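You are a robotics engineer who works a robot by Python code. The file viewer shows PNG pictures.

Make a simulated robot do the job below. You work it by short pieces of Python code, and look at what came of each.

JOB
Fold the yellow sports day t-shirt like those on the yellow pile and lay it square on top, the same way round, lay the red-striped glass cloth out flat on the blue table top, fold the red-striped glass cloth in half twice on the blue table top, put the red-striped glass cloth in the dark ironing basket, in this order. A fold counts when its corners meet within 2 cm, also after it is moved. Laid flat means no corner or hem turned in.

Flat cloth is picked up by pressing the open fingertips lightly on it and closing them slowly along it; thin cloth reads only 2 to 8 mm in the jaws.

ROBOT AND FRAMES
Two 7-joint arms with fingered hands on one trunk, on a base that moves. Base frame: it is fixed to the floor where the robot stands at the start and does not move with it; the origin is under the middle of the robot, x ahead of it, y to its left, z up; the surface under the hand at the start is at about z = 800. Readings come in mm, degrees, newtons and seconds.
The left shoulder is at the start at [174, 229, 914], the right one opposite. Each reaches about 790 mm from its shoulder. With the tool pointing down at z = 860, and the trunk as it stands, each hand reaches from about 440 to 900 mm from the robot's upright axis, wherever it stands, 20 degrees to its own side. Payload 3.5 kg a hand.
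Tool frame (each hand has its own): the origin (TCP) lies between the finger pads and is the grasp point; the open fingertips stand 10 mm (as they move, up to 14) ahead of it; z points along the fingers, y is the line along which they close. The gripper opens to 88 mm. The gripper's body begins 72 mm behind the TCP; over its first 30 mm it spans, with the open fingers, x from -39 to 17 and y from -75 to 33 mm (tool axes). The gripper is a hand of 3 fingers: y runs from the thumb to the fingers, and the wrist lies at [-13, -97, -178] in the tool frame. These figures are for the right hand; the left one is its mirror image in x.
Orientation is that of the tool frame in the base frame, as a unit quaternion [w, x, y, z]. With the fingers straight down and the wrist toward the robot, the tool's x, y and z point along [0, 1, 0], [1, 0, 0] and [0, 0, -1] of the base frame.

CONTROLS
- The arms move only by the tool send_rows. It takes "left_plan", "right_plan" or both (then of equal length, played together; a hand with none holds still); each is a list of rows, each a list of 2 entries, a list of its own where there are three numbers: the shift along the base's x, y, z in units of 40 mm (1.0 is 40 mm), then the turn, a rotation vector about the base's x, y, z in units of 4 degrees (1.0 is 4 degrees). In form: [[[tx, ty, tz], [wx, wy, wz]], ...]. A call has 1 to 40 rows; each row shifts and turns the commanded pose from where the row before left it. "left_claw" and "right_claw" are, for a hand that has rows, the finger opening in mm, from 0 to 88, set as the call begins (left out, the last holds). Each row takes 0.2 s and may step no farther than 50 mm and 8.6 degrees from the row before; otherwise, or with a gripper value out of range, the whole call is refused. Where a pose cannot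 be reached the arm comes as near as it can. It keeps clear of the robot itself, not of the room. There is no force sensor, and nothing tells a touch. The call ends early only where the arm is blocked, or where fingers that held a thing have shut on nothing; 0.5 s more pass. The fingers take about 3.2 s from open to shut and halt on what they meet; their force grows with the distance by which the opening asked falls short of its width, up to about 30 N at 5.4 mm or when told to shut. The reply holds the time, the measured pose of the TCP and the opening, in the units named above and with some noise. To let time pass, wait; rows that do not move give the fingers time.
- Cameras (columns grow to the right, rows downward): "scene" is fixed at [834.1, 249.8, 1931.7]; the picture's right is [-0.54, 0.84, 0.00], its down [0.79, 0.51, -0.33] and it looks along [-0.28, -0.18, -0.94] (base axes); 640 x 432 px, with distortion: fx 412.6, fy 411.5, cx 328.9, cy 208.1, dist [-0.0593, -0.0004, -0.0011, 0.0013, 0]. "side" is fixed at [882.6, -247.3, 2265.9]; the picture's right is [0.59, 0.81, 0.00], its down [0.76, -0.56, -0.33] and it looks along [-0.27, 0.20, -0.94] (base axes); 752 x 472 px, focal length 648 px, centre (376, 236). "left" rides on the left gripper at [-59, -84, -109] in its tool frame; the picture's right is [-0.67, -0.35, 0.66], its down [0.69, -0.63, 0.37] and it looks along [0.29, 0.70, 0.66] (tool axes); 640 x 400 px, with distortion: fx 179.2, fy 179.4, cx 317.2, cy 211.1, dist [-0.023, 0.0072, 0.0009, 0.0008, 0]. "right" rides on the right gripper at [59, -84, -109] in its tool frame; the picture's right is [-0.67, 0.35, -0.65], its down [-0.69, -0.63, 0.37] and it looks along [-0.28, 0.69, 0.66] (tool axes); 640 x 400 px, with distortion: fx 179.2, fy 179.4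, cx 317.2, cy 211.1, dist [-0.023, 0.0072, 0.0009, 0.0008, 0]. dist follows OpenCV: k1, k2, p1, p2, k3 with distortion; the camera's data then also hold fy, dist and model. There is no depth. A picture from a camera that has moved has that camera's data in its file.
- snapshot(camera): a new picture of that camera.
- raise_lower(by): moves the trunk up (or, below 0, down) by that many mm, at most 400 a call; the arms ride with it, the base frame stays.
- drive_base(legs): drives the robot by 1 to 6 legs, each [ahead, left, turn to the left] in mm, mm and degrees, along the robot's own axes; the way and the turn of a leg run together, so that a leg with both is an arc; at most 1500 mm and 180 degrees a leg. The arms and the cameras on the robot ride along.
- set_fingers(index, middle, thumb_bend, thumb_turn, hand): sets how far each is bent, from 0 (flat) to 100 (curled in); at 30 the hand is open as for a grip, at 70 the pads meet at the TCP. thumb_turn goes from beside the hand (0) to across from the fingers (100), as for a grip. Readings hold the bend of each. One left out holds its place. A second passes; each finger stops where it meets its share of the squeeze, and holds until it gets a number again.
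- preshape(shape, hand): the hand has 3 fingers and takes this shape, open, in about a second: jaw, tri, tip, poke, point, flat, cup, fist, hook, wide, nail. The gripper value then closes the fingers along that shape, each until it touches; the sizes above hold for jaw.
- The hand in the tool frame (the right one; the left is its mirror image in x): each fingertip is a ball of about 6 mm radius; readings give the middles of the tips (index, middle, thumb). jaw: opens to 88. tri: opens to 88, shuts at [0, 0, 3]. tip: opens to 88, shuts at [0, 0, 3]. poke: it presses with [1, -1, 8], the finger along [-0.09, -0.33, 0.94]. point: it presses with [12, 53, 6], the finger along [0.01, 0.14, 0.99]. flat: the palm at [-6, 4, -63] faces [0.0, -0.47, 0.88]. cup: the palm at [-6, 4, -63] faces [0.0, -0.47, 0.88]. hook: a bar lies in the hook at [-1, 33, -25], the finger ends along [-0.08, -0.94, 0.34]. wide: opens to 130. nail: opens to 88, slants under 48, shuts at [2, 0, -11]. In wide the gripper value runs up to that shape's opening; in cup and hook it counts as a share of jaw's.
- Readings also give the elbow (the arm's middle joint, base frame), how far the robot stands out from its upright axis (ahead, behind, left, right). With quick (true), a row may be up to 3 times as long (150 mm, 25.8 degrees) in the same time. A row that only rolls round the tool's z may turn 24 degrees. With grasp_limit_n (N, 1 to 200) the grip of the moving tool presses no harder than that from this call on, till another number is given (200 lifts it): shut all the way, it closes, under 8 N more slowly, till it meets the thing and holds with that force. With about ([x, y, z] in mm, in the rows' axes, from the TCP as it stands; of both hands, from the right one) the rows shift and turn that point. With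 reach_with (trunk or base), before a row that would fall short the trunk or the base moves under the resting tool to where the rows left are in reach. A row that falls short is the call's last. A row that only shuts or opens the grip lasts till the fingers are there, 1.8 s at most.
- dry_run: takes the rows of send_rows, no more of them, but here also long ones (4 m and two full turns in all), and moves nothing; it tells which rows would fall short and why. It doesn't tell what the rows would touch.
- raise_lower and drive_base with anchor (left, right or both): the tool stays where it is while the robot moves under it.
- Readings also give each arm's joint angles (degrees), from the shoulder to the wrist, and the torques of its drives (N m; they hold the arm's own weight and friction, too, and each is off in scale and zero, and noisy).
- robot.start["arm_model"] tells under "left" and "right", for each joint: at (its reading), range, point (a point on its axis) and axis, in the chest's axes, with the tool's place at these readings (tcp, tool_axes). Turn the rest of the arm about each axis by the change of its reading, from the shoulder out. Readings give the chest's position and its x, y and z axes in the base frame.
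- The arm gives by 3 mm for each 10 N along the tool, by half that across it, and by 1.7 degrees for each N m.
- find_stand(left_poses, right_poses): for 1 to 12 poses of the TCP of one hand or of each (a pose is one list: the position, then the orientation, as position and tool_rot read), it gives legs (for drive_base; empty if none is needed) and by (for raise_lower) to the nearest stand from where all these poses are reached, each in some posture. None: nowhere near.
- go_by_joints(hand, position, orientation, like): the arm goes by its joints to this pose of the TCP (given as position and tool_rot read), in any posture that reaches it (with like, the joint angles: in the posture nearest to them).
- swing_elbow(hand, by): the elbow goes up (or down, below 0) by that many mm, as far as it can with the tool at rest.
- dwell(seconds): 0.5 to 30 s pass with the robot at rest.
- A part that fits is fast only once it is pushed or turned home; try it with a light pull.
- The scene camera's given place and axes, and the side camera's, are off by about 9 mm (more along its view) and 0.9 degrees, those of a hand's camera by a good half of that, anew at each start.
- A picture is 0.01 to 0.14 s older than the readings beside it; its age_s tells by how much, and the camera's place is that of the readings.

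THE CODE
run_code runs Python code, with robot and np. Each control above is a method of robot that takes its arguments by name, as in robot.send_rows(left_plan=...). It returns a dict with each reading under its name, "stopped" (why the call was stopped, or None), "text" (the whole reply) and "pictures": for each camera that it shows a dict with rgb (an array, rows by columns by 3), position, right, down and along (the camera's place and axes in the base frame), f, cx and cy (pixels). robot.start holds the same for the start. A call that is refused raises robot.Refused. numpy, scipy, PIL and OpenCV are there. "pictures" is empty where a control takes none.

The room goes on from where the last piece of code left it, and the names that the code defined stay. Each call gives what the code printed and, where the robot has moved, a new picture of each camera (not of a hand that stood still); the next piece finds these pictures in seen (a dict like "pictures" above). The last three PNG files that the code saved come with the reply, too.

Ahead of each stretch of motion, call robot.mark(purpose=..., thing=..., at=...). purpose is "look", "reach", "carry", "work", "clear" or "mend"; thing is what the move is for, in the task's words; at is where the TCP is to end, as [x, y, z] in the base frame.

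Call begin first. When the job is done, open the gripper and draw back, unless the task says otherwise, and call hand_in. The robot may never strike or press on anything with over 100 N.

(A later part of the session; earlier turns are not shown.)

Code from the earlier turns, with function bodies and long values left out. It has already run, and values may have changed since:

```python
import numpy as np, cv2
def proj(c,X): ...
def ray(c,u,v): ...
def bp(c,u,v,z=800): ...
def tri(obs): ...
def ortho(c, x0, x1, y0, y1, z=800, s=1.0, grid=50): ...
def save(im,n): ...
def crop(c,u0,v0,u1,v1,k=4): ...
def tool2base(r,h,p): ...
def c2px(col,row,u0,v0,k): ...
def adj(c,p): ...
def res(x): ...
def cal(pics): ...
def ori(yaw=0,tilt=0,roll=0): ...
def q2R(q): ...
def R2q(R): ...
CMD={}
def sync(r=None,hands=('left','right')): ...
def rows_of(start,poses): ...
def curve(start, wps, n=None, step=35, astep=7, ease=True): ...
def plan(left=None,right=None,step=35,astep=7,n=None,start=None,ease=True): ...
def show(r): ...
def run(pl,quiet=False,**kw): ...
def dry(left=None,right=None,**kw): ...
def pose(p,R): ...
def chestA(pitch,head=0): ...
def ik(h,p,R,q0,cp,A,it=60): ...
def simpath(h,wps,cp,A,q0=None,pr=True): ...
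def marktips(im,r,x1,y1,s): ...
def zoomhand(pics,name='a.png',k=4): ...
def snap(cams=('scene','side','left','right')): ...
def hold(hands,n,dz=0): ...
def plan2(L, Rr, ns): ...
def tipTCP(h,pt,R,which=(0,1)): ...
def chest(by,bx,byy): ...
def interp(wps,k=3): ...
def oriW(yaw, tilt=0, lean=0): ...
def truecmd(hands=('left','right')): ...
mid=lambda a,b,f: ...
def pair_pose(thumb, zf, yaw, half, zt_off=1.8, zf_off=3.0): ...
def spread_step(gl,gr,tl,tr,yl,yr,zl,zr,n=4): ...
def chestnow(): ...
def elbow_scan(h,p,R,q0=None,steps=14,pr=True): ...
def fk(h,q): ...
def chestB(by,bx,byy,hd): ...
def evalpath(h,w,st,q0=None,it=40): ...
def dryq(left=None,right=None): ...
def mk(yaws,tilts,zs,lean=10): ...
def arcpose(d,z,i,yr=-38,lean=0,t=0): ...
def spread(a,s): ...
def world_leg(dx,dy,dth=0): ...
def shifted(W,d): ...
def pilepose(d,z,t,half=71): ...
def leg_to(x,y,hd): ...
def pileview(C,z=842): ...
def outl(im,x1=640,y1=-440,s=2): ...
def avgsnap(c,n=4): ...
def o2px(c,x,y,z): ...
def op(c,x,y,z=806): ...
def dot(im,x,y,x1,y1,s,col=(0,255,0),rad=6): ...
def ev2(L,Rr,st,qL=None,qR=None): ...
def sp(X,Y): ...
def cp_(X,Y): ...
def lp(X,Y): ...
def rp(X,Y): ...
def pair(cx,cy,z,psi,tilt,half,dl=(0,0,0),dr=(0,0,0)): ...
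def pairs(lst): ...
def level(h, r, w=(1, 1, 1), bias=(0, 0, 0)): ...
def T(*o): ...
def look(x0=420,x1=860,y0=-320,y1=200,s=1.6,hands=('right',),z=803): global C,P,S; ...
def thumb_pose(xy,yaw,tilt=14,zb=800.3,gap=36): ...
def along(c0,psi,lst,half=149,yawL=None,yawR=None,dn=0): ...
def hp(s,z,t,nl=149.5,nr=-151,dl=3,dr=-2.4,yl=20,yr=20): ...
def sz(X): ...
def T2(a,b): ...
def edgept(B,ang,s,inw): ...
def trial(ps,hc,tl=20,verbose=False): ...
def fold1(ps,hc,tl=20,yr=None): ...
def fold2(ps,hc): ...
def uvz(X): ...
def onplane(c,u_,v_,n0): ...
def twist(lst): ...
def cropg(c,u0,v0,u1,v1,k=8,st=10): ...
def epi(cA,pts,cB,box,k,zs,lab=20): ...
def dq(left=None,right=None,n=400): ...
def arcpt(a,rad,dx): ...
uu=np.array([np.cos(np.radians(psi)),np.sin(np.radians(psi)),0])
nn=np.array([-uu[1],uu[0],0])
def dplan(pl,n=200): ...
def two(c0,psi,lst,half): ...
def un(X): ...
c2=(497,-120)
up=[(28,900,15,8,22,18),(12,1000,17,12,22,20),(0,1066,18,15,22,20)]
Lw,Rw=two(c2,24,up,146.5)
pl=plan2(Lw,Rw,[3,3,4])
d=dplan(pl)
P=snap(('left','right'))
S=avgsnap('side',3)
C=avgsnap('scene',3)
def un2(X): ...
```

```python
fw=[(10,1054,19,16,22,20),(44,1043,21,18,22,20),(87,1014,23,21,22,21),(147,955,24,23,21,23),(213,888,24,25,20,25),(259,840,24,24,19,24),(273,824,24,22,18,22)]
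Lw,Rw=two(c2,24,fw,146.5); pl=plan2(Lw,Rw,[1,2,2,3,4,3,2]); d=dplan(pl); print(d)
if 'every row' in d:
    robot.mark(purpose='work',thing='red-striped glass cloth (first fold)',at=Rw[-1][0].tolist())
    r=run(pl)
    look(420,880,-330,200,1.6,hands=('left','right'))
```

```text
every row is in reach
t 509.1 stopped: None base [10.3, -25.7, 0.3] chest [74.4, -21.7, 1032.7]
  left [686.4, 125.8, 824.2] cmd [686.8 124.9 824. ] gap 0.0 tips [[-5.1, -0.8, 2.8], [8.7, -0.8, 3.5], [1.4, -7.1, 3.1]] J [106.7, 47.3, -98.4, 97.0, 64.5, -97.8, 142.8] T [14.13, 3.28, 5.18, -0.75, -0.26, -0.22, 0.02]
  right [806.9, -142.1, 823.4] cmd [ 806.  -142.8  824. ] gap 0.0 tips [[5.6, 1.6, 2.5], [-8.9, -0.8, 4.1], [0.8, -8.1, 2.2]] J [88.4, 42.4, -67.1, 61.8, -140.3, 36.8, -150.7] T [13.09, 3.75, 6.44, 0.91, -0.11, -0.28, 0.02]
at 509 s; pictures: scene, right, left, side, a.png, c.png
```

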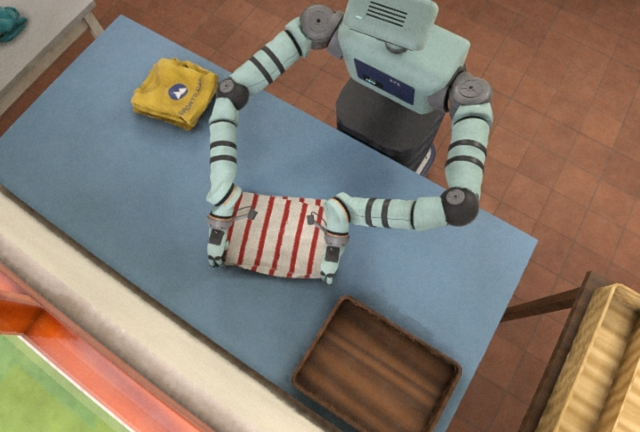

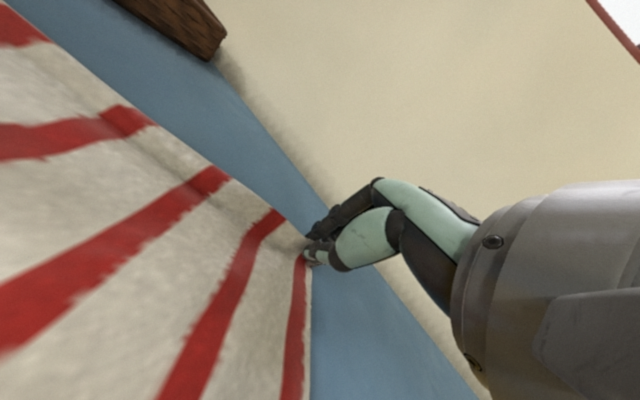

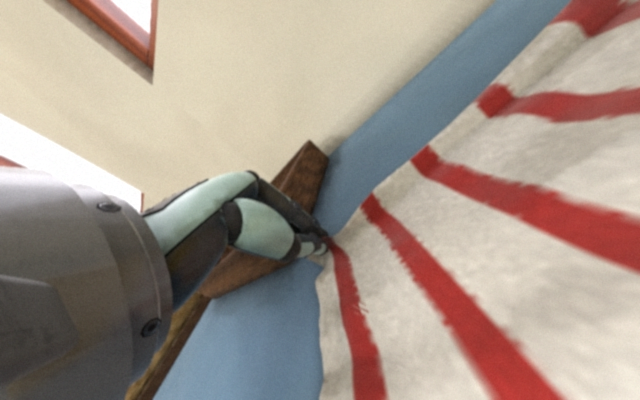

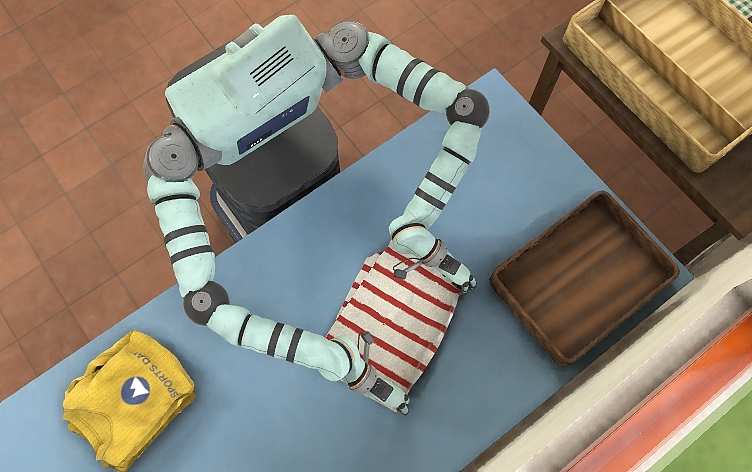

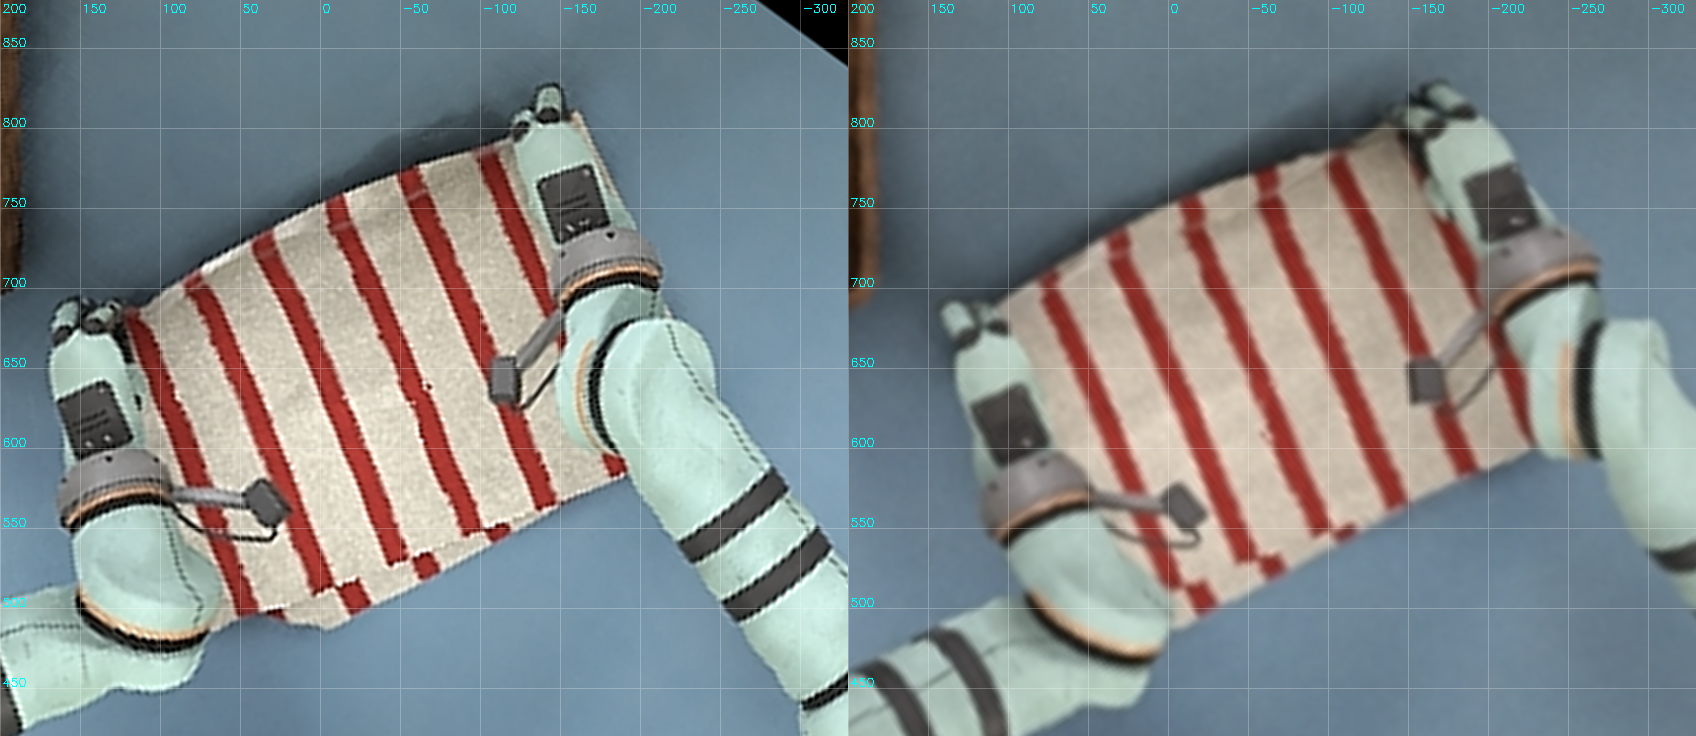

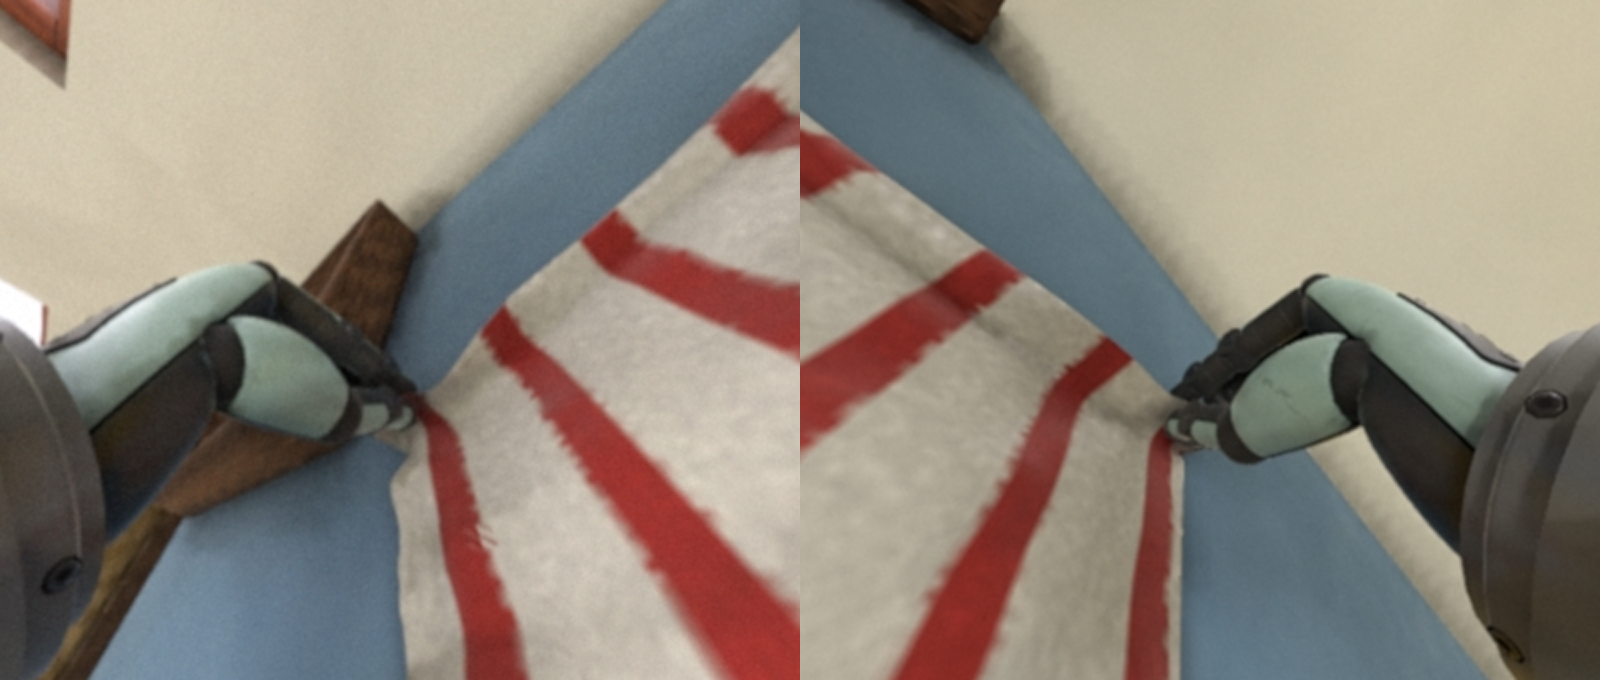

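```python
def orthoU(c,o,psi,u0,u1,n0,n1,z=803,s=3,grid=20):
    uu=np.array([np.cos(np.radians(psi)),np.sin(np.radians(psi))]); nn=np.array([-uu[1],uu[0]])
    us=np.arange(u1,u0,-1/s); ns=np.arange(n1,n0,-1/s); N,U=np.meshgrid(ns,us)
    X=o[0]+U*uu[0]+N*nn[0]; Y=o[1]+U*uu[1]+N*nn[1]
    uv=proj(c,np.stack([X,Y,np.full_like(X,z)],-1)).astype(np.float32)
    im=cv2.remap(np.ascontiguousarray(c['rgb']),uv[...,0],uv[...,1],cv2.INTER_CUBIC); o2=im.copy()
    for x in range(int(np.ceil(u0/grid))*grid,int(u1)+1,grid):
        r_=int(round((u1-x)*s)); cv2.line(o2,(0,r_),(o2.shape[1],r_),(255,255,255),1)
    for y in range(int(np.ceil(n0/grid))*grid,int(n1)+1,grid):
        q=int(round((n1-y)*s)); cv2.line(o2,(q,0),(q,o2.shape[0]),(255,255,255),1)
    im=cv2.addWeighted(im,0.75,o2,0.25,0)
    st=grid if grid*s>=40 else 2*grid
    for x in range(int(np.ceil(u0/st))*st,int(u1)+1,st): cv2.putText(im,str(x),(2,int((u1-x)*s)-2),0,0.4,(0,255,255),1)
    for y in range(int(np.ceil(n0/st))*st,int(n1)+1,st): cv2.putText(im,str(y),(int((n1-y)*s)+2,12),0,0.4,(0,255,255),1)
    return im
O=(CMD['left'][0]+CMD['right'][0])[:2]/2; print(O)
S=avgsnap('side',10); C=avgsnap('scene',10)
save(np.vstack([orthoU(S,O,24,-260,-140,-190,190,s=4),orthoU(C,O,24,-260,-140,-190,190,s=4)]),'a.png')
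```

```text
[746.39790994  -8.96089644]
at 509 s; pictures: a.png
```

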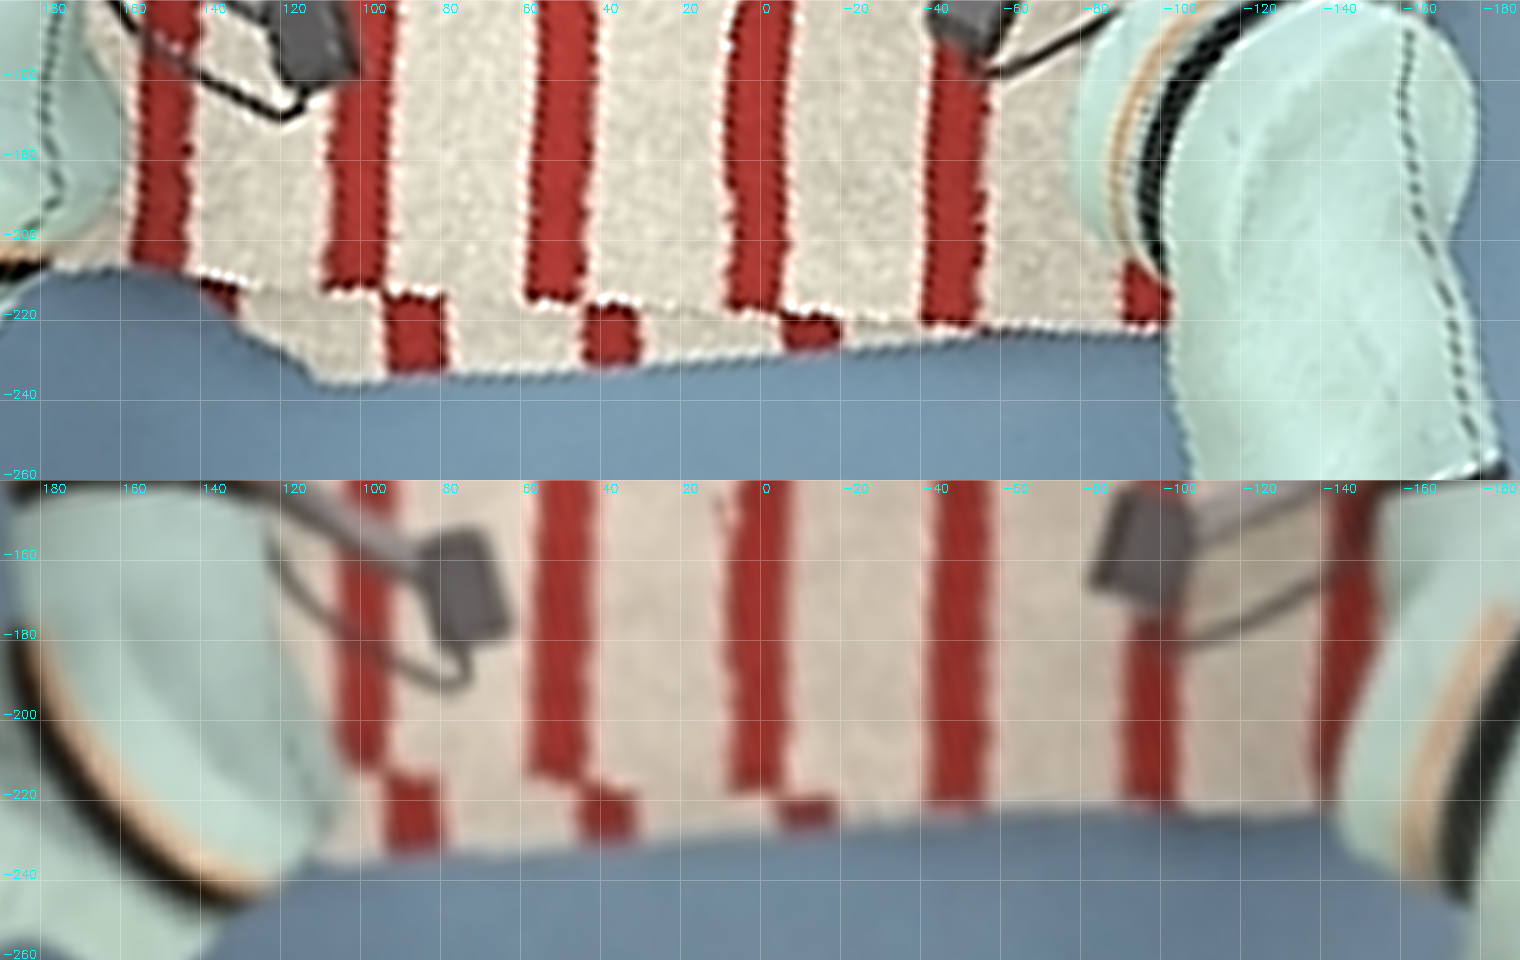

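```python
def UN(u,n,z,o=None,ps=24):
    o=O if o is None else o
    a=np.radians(ps); return np.array([o[0]+u*np.cos(a)-n*np.sin(a),o[1]+u*np.sin(a)+n*np.cos(a),z],float)
W=[(UN(0,146.5,826),ori(24,22)),(UN(0,146.5,829),ori(24,22)),(UN(-10,150,865),ori(23,19)),(UN(-110,162,880),ori(16,8)),(UN(-205,167,845),ori(10,0))]
pl=plan2(W,None,[2,3,2,3,5]); d=dplan(pl); print(d)
if 'every row' in d:
    robot.mark(purpose='mend',thing='red-striped glass cloth (upper left corner)',at=UN(-205,167,808).tolist())
    r=run(pl,left_claw=28)
    S=avgsnap('side',6); C=avgsnap('scene',6); P={h:avgsnap(h,3) for h in ('left','right')}
    save(np.hstack([orthoU(S,O,24,-260,50,-190,200,s=2.2),orthoU(C,O,24,-260,50,-190,200,s=2.2)]),'a.png')
    save(orthoU(P['left'],O,24,-250,-90,80,220,z=806,s=6,grid=10),'b.png')
    save(crop(P['left'],200,100,500,400,3),'c.png')
```

```text
every row is in reach
t 512.5 stopped: None base [10.3, -25.7, 0.3] chest [74.5, -21.9, 1032.1]
  left [490.1, 60.7, 845.1] cmd [491.2  60.2 845. ] gap 28.9 tips [[-5.4, 20.7, 3.6], [9.1, 19.9, 3.8], [-1.4, -21.7, 2.1]] J [116.4, 53.6, -94.4, 130.6, 91.2, -102.2, 148.9] T [11.71, 3.28, 5.2, -0.91, -0.22, -0.2, 0.0]
  right [806.9, -142.1, 823.5] cmd [ 806.  -142.8  824. ] gap 0.0 tips [[5.6, 1.6, 2.5], [-8.9, -0.8, 4.1], [0.8, -8.1, 2.2]] J [88.5, 42.4, -67.1, 61.9, -140.3, 36.9, -150.7] T [13.18, 4.29, 6.42, 1.32, -0.15, -0.29, 0.05]
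at 513 s; pictures: scene, left, side, a.png, b.png, c.png
```

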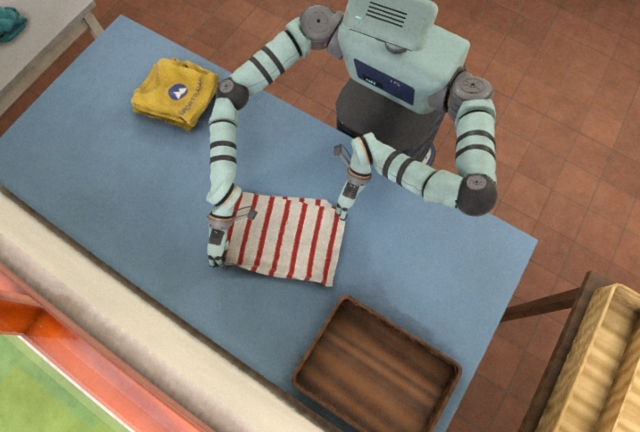

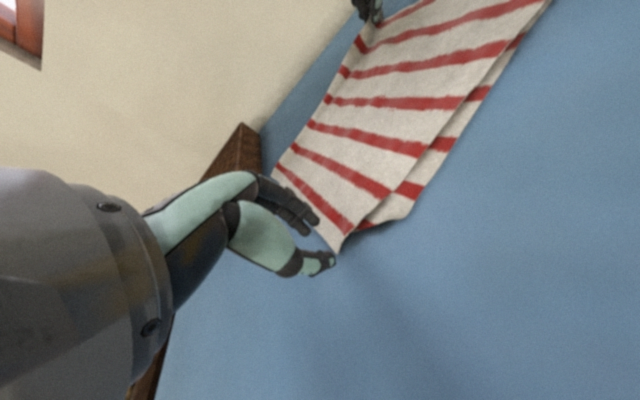

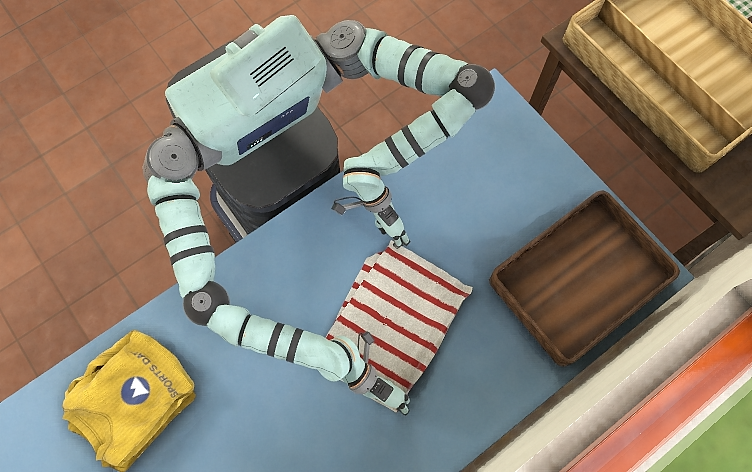

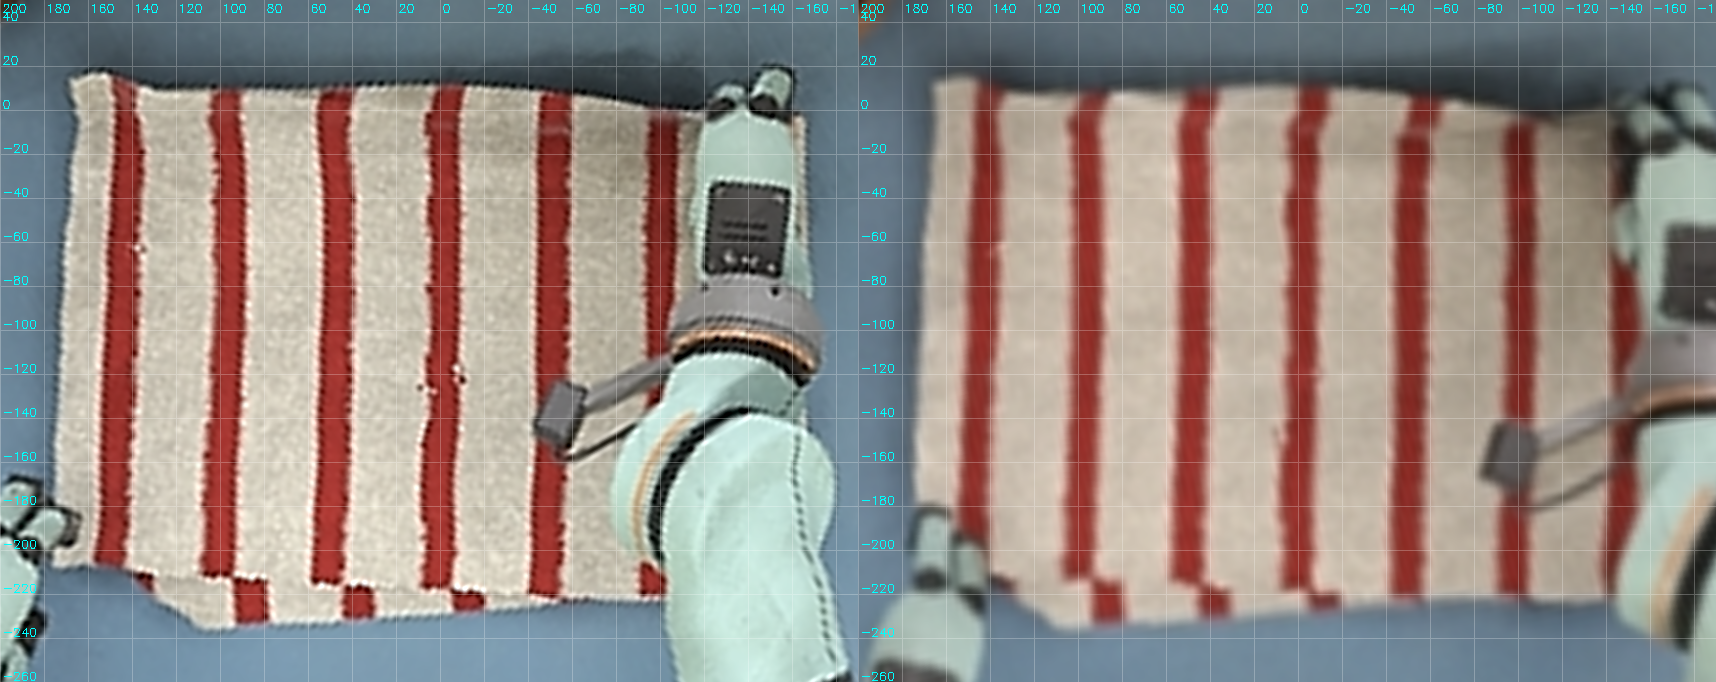

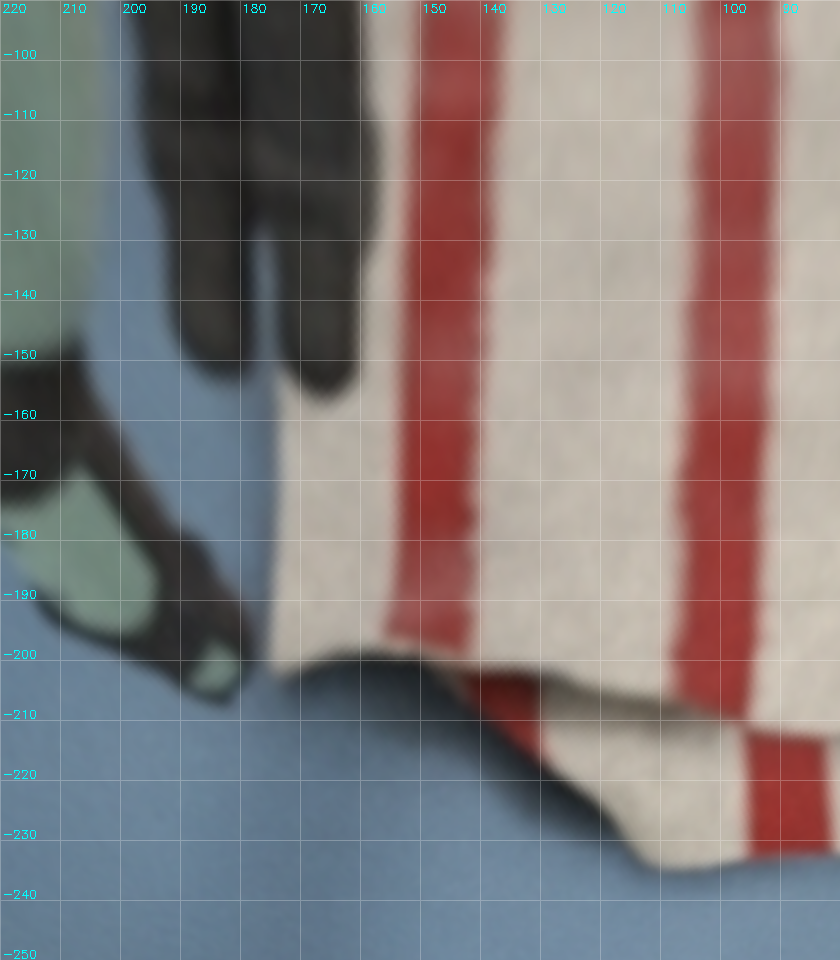

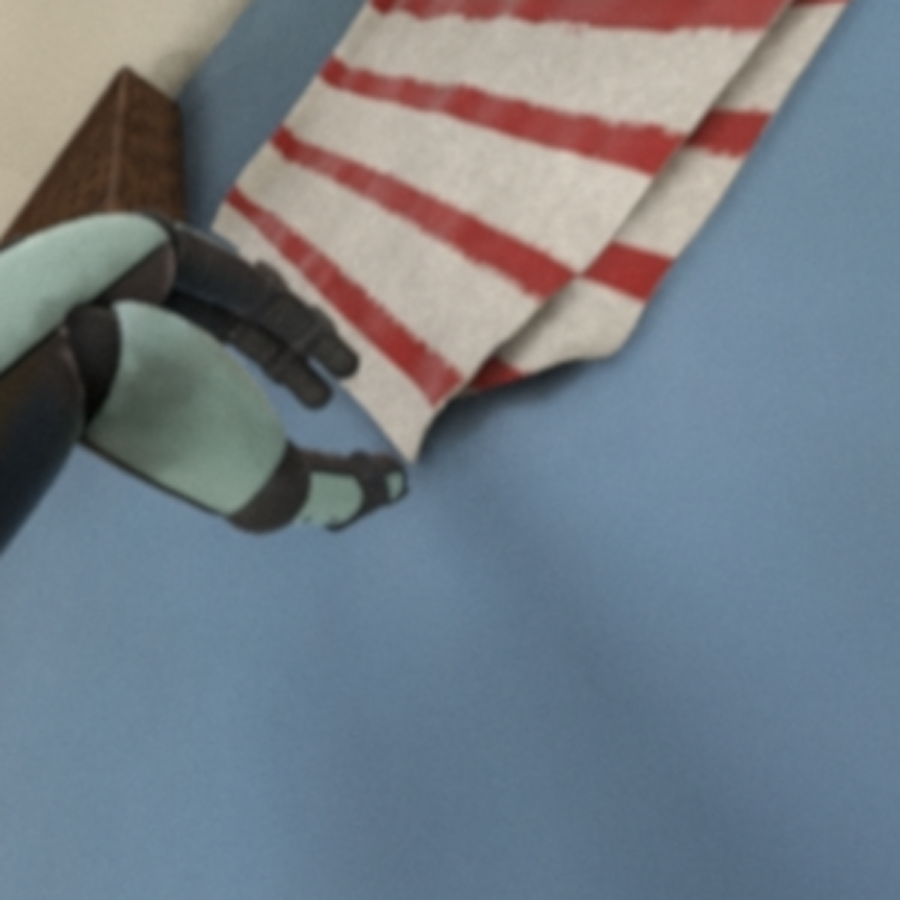

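```python
def toUN(X,o=None,ps=24):
    o=O if o is None else o
    a=np.radians(ps); d=np.array(X[:2])-o[:2]; return np.array([d[0]*np.cos(a)+d[1]*np.sin(a),-d[0]*np.sin(a)+d[1]*np.cos(a),X[2]]).round(1)
def triU(obs):
    return tri([(c,*proj(c,UN(u,n,z))) for c,u,n,z in obs])
save(np.hstack([orthoU(S,O,24,-250,-150,80,200,s=6,grid=10),orthoU(C,O,24,-250,-150,80,200,s=6,grid=10)]),'a.png')
for nm,a,b in [('BL',(-208,176.5),(-203,175)),('s7 out',(-207.5,158),(-196.5,156)),('s7 in',(-208.5,143),(-200,142.5)),('s6 out',(-212,109),(-207,108)),('s6 in',(-213,94),(-210.5,96)),('low s7 in',(-219,131),(-217.5,130)),('low s6',(-234,94),(-233,95))]:
    X,e=triU([(S,*a,803),(P['left'],*b,806)]); print(nm,toUN(X),np.round(e,1))
```

```text
BL [-206.7  173.6  811.4] [0.3 0.3]
s7 out [-205.2  153.8  817.8] [0.2 0.2]
s7 in [-206.5  140.8  814.6] [1.1 1.1]
s6 out [-210.4  107.9  810.4] [0.9 0.9]
s6 in [-211.6   94.7  806.2] [1.7 1.7]
low s7 in [-218.3  129.9  807.2] [0.1 0.1]
low s6 [-233.1   94.1  805.1] [0.8 0.8]
at 513 s; pictures: a.png
```

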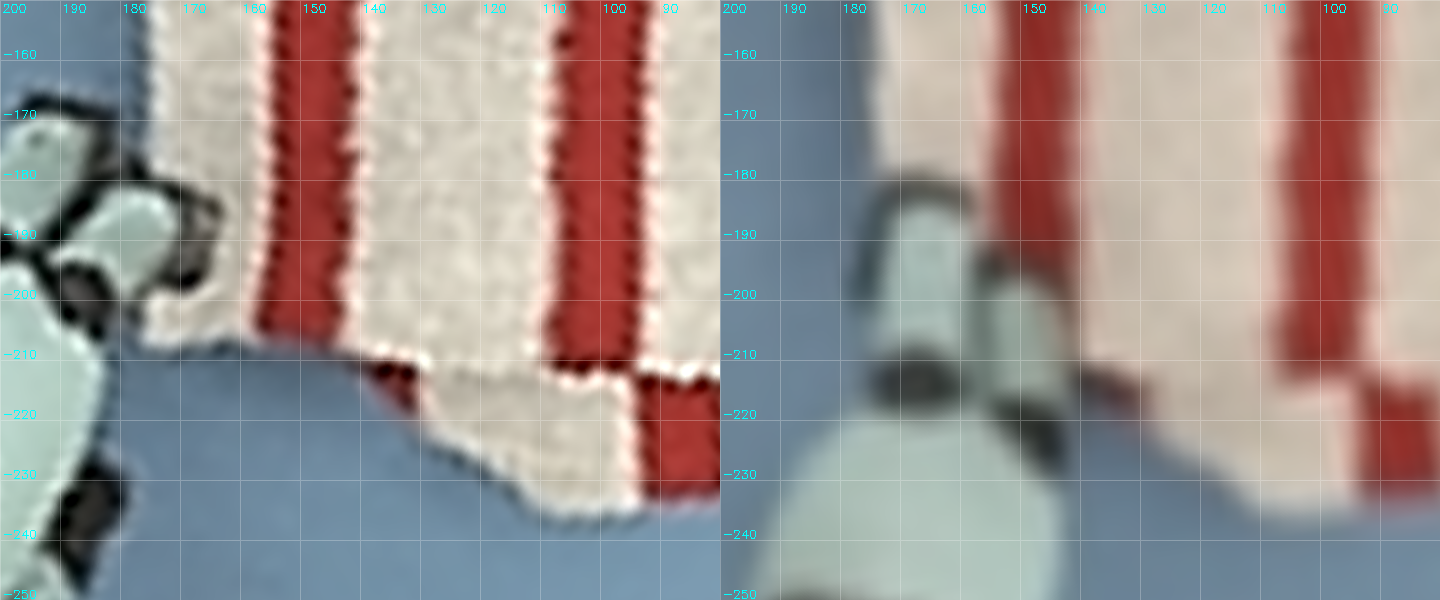

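```python
th_open=np.array([-1.4,-21.7,2.1]); th_shut=np.array([0.5,-7.1,3.1])
def tp(u,n,z,R,t=th_open): return (UN(u,n,z)-R.apply(t),R)
for yaw,tilt in [(0,35),(0,28),(-10,35),(-10,28),(-20,35),(5,25)]:
    R=ori(yaw,tilt); a=np.radians(yaw-24); dv=np.array([np.cos(a),np.sin(a)])
    p0=np.array([-196,164])-28*dv
    W=[tp(*p0,818,R),tp(*p0,807.5,R),tp(-196,164,807.5,R),tp(-196,164,822,R,th_shut),tp(-200,160,880,R,th_shut),tp(-228,155,880,R,th_shut),tp(-242,155,820,R,th_shut)]
    print(yaw,tilt,dplan(plan2(W,None,[5,2,3,3,3,3,3]),150))
```

```text
0 35 every row is in reach
0 28 every row is in reach
-10 35 left hand would fall short: row 18, 19 (row 18: joint 4 at its end (1 is at the shoulder); short by 8.0 mm and 0.0 degrees; another posture of the arm
-10 28 every row is in reach
-20 35 left hand would fall short: row 18, 19, 20, 21, 22 (row 18: joint 4 at its end (1 is at the shoulder); short by 12.0 mm and 0.0 degrees; another postu
5 25 left hand would fall short: row 19, 20 (row 19: joint 7 at its end (1 is at the shoulder); short by 7.0 mm and 0.0 degrees; another posture of the arm
at 513 s; pictures: scene, side
```

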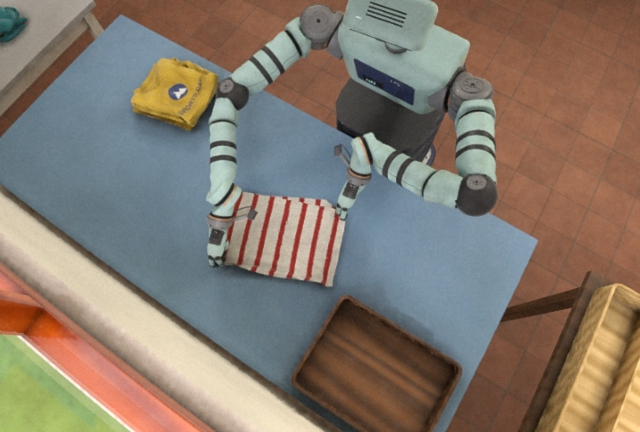

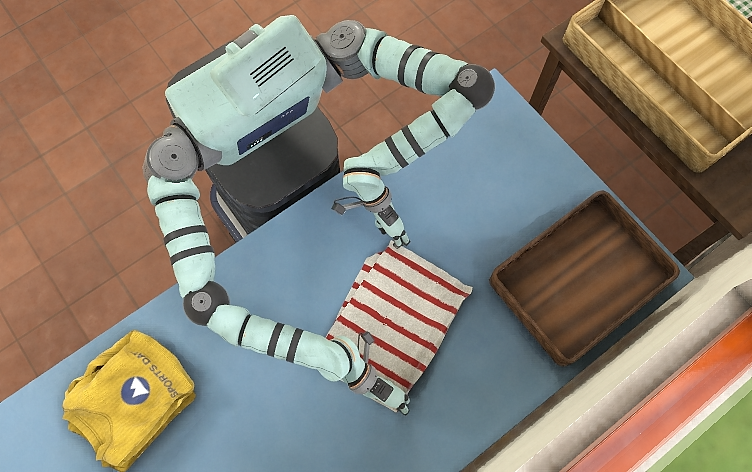

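```python
R=ori(0,32); a=np.radians(-24); dv=np.array([np.cos(a),np.sin(a)])
tg=np.array([-197,163.]); p0=tg-26*dv
W=[tp(*p0,820,R),tp(*p0,807.3,R),tp(*tg,807.3,R)]
pl=plan2(W,None,[5,2,4]); d=dplan(pl); print(d)
if 'every row' in d:
    r=run(pl)
    X=np.array(r['left_position'])+q2R(r['left_tool_rot']).apply(r['left_fingertips']); print([toUN(x) for x in X])
    S=avgsnap('side',4); C=avgsnap('scene',4); P={h:avgsnap(h,3) for h in ('left',)}
    save(np.hstack([orthoU(S,O,24,-260,-130,80,220,s=5,grid=10),orthoU(C,O,24,-260,-130,80,220,s=5,grid=10)]),'a.png')
    save(crop(P['left'],250,180,430,340,6),'c.png')
```

```text
every row is in reach
t 515.2 stopped: None base [10.3, -25.7, 0.3] chest [74.6, -21.7, 1031.8]
  left [517.2, 61.5, 821.3] cmd [517.4  61.2 820.6] gap 28.9 tips [[-5.4, 20.7, 3.6], [9.1, 19.9, 3.8], [-1.4, -21.7, 2.1]] J [94.8, 49.4, -95.6, 136.6, 51.5, -128.5, 159.3] T [11.94, 3.62, 4.6, 1.56, -0.5, -0.53, 0.08]
  right [806.9, -142.0, 823.4] cmd [ 806.  -142.8  824. ] gap 0.0 tips [[5.6, 1.6, 2.5], [-8.9, -0.8, 4.1], [0.8, -8.1, 2.2]] J [88.5, 42.5, -67.0, 61.9, -140.3, 36.9, -150.7] T [13.47, 4.33, 6.61, 1.21, -0.1, -0.25, 0.02]
[array([-165.1,  144.8,  829.2]), array([-159.8,  158.3,  828.6]), array([-197.1,  163.3,  808. ])]
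at 515 s; pictures: scene, left, side, a.png, c.png
```

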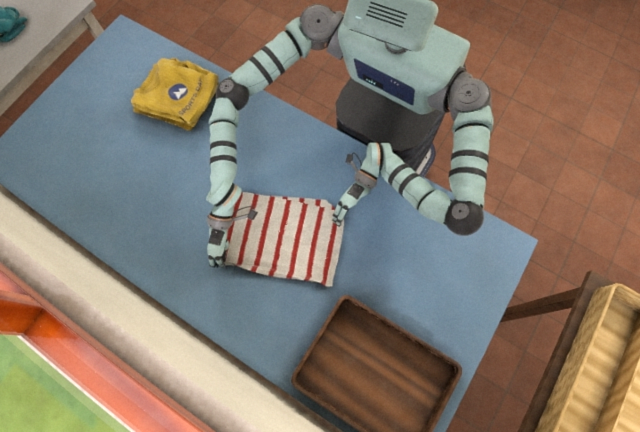

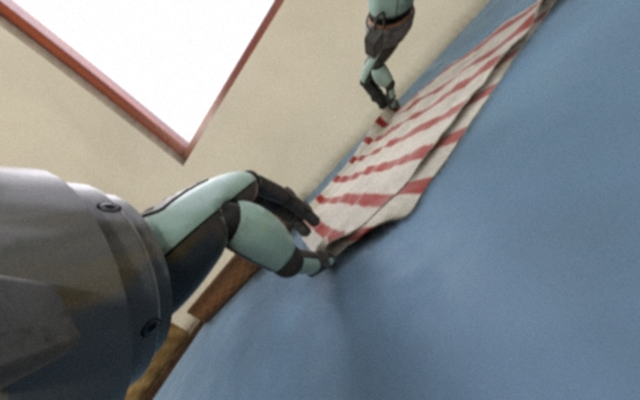

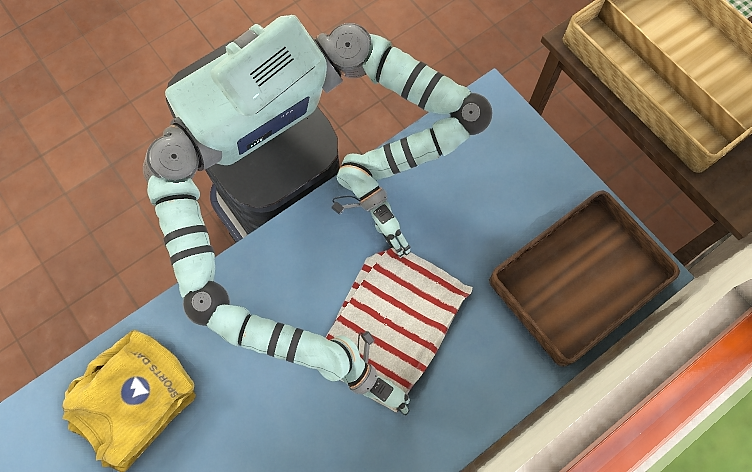

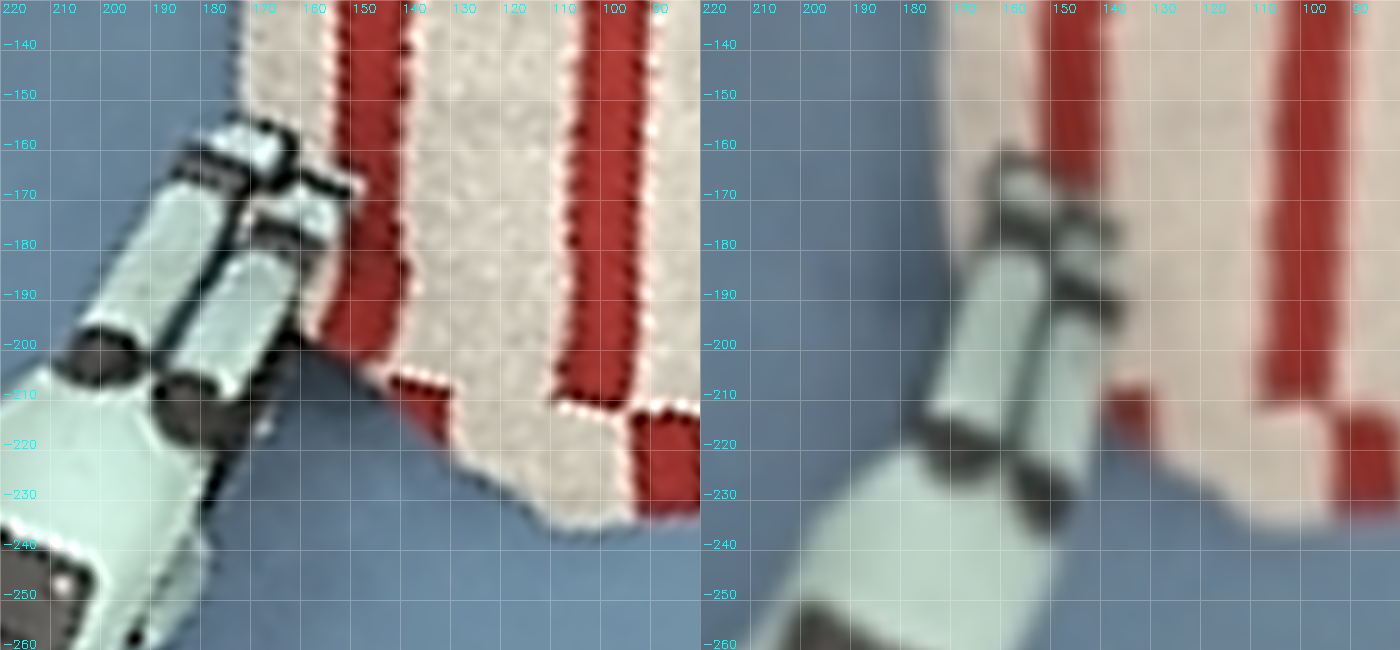

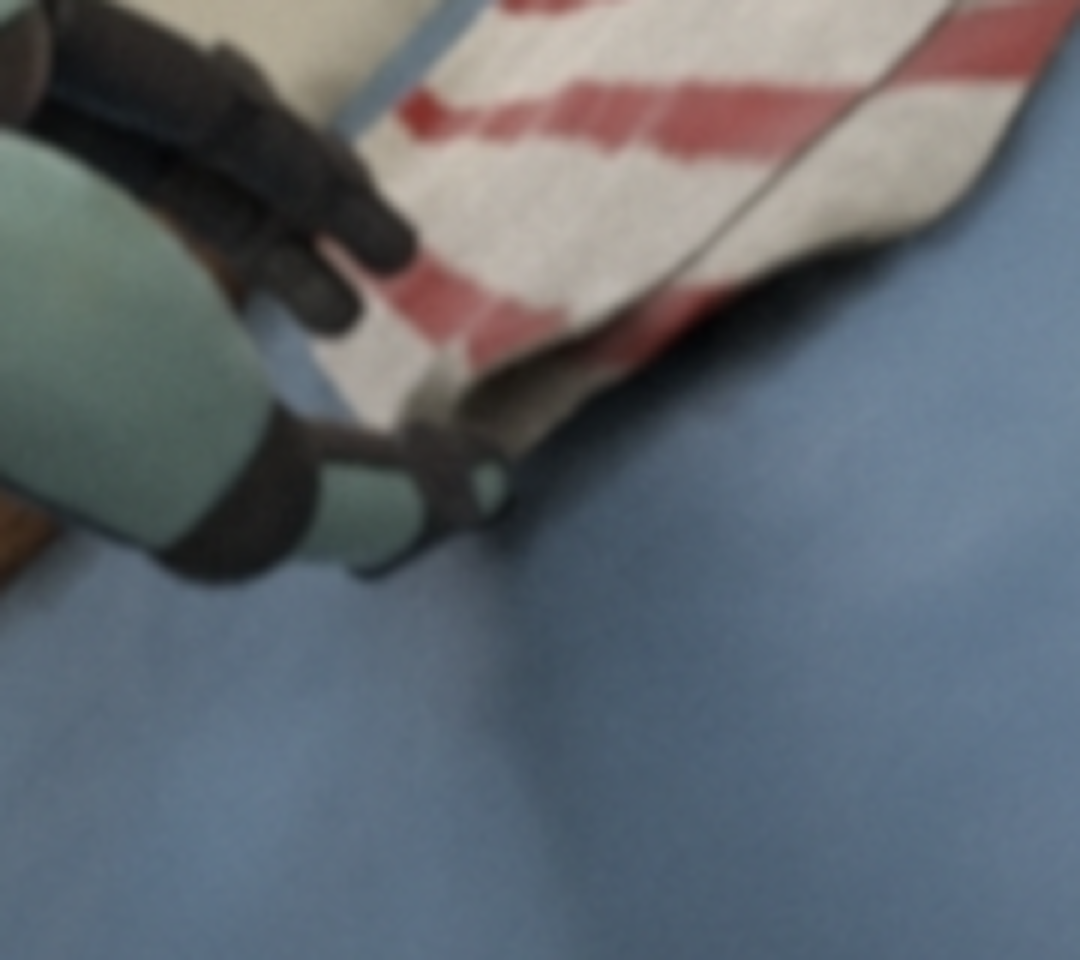

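```python
p0=CMD['left'][0].copy(); p1=tp(-195,162.5,816,R,th_shut)[0]; print(p0,p1)
pl={'left':[(p0+(p1-p0)*f+[0,0,z],R) for f,z in zip((0.25,0.5,0.75,0.92,1,1,1,1),(2,2,1,0,0,0,0,0))]}
r=run(pl,left_claw=0)
S=avgsnap('side',4); C=avgsnap('scene',4); P={h:avgsnap(h,3) for h in ('left',)}
save(np.hstack([orthoU(S,O,24,-260,-130,80,220,s=5,grid=10),orthoU(C,O,24,-260,-130,80,220,s=5,grid=10)]),'a.png')
save(crop(P['left'],250,180,430,340,6),'c.png')
```

```text
[517.42119519  61.21989447 820.58014904] [506.54023296  59.67659503 822.39137587]
t 517.2 stopped: None base [10.3, -25.7, 0.3] chest [74.0, -21.7, 1032.8]
  left [506.8, 60.0, 822.8] cmd [506.5  59.7 822.4] gap 0.0 tips [[-4.7, 2.1, 2.7], [10.7, -1.2, 4.4], [0.5, -4.5, 3.6]] J [84.8, 48.6, -86.2, 138.1, 49.7, -133.4, 153.4] T [11.04, 3.26, 4.64, 1.69, -0.48, -0.43, 0.04]
  right [806.8, -142.0, 823.5] cmd [ 806.  -142.8  824. ] gap 0.0 tips [[5.6, 1.6, 2.5], [-8.9, -0.8, 4.1], [0.8, -8.1, 2.2]] J [88.4, 42.3, -67.1, 61.6, -140.2, 36.7, -150.8] T [13.3, 3.7, 6.63, 1.02, -0.12, -0.31, 0.03]
at 519 s; pictures: scene, left, side, a.png, c.png
```

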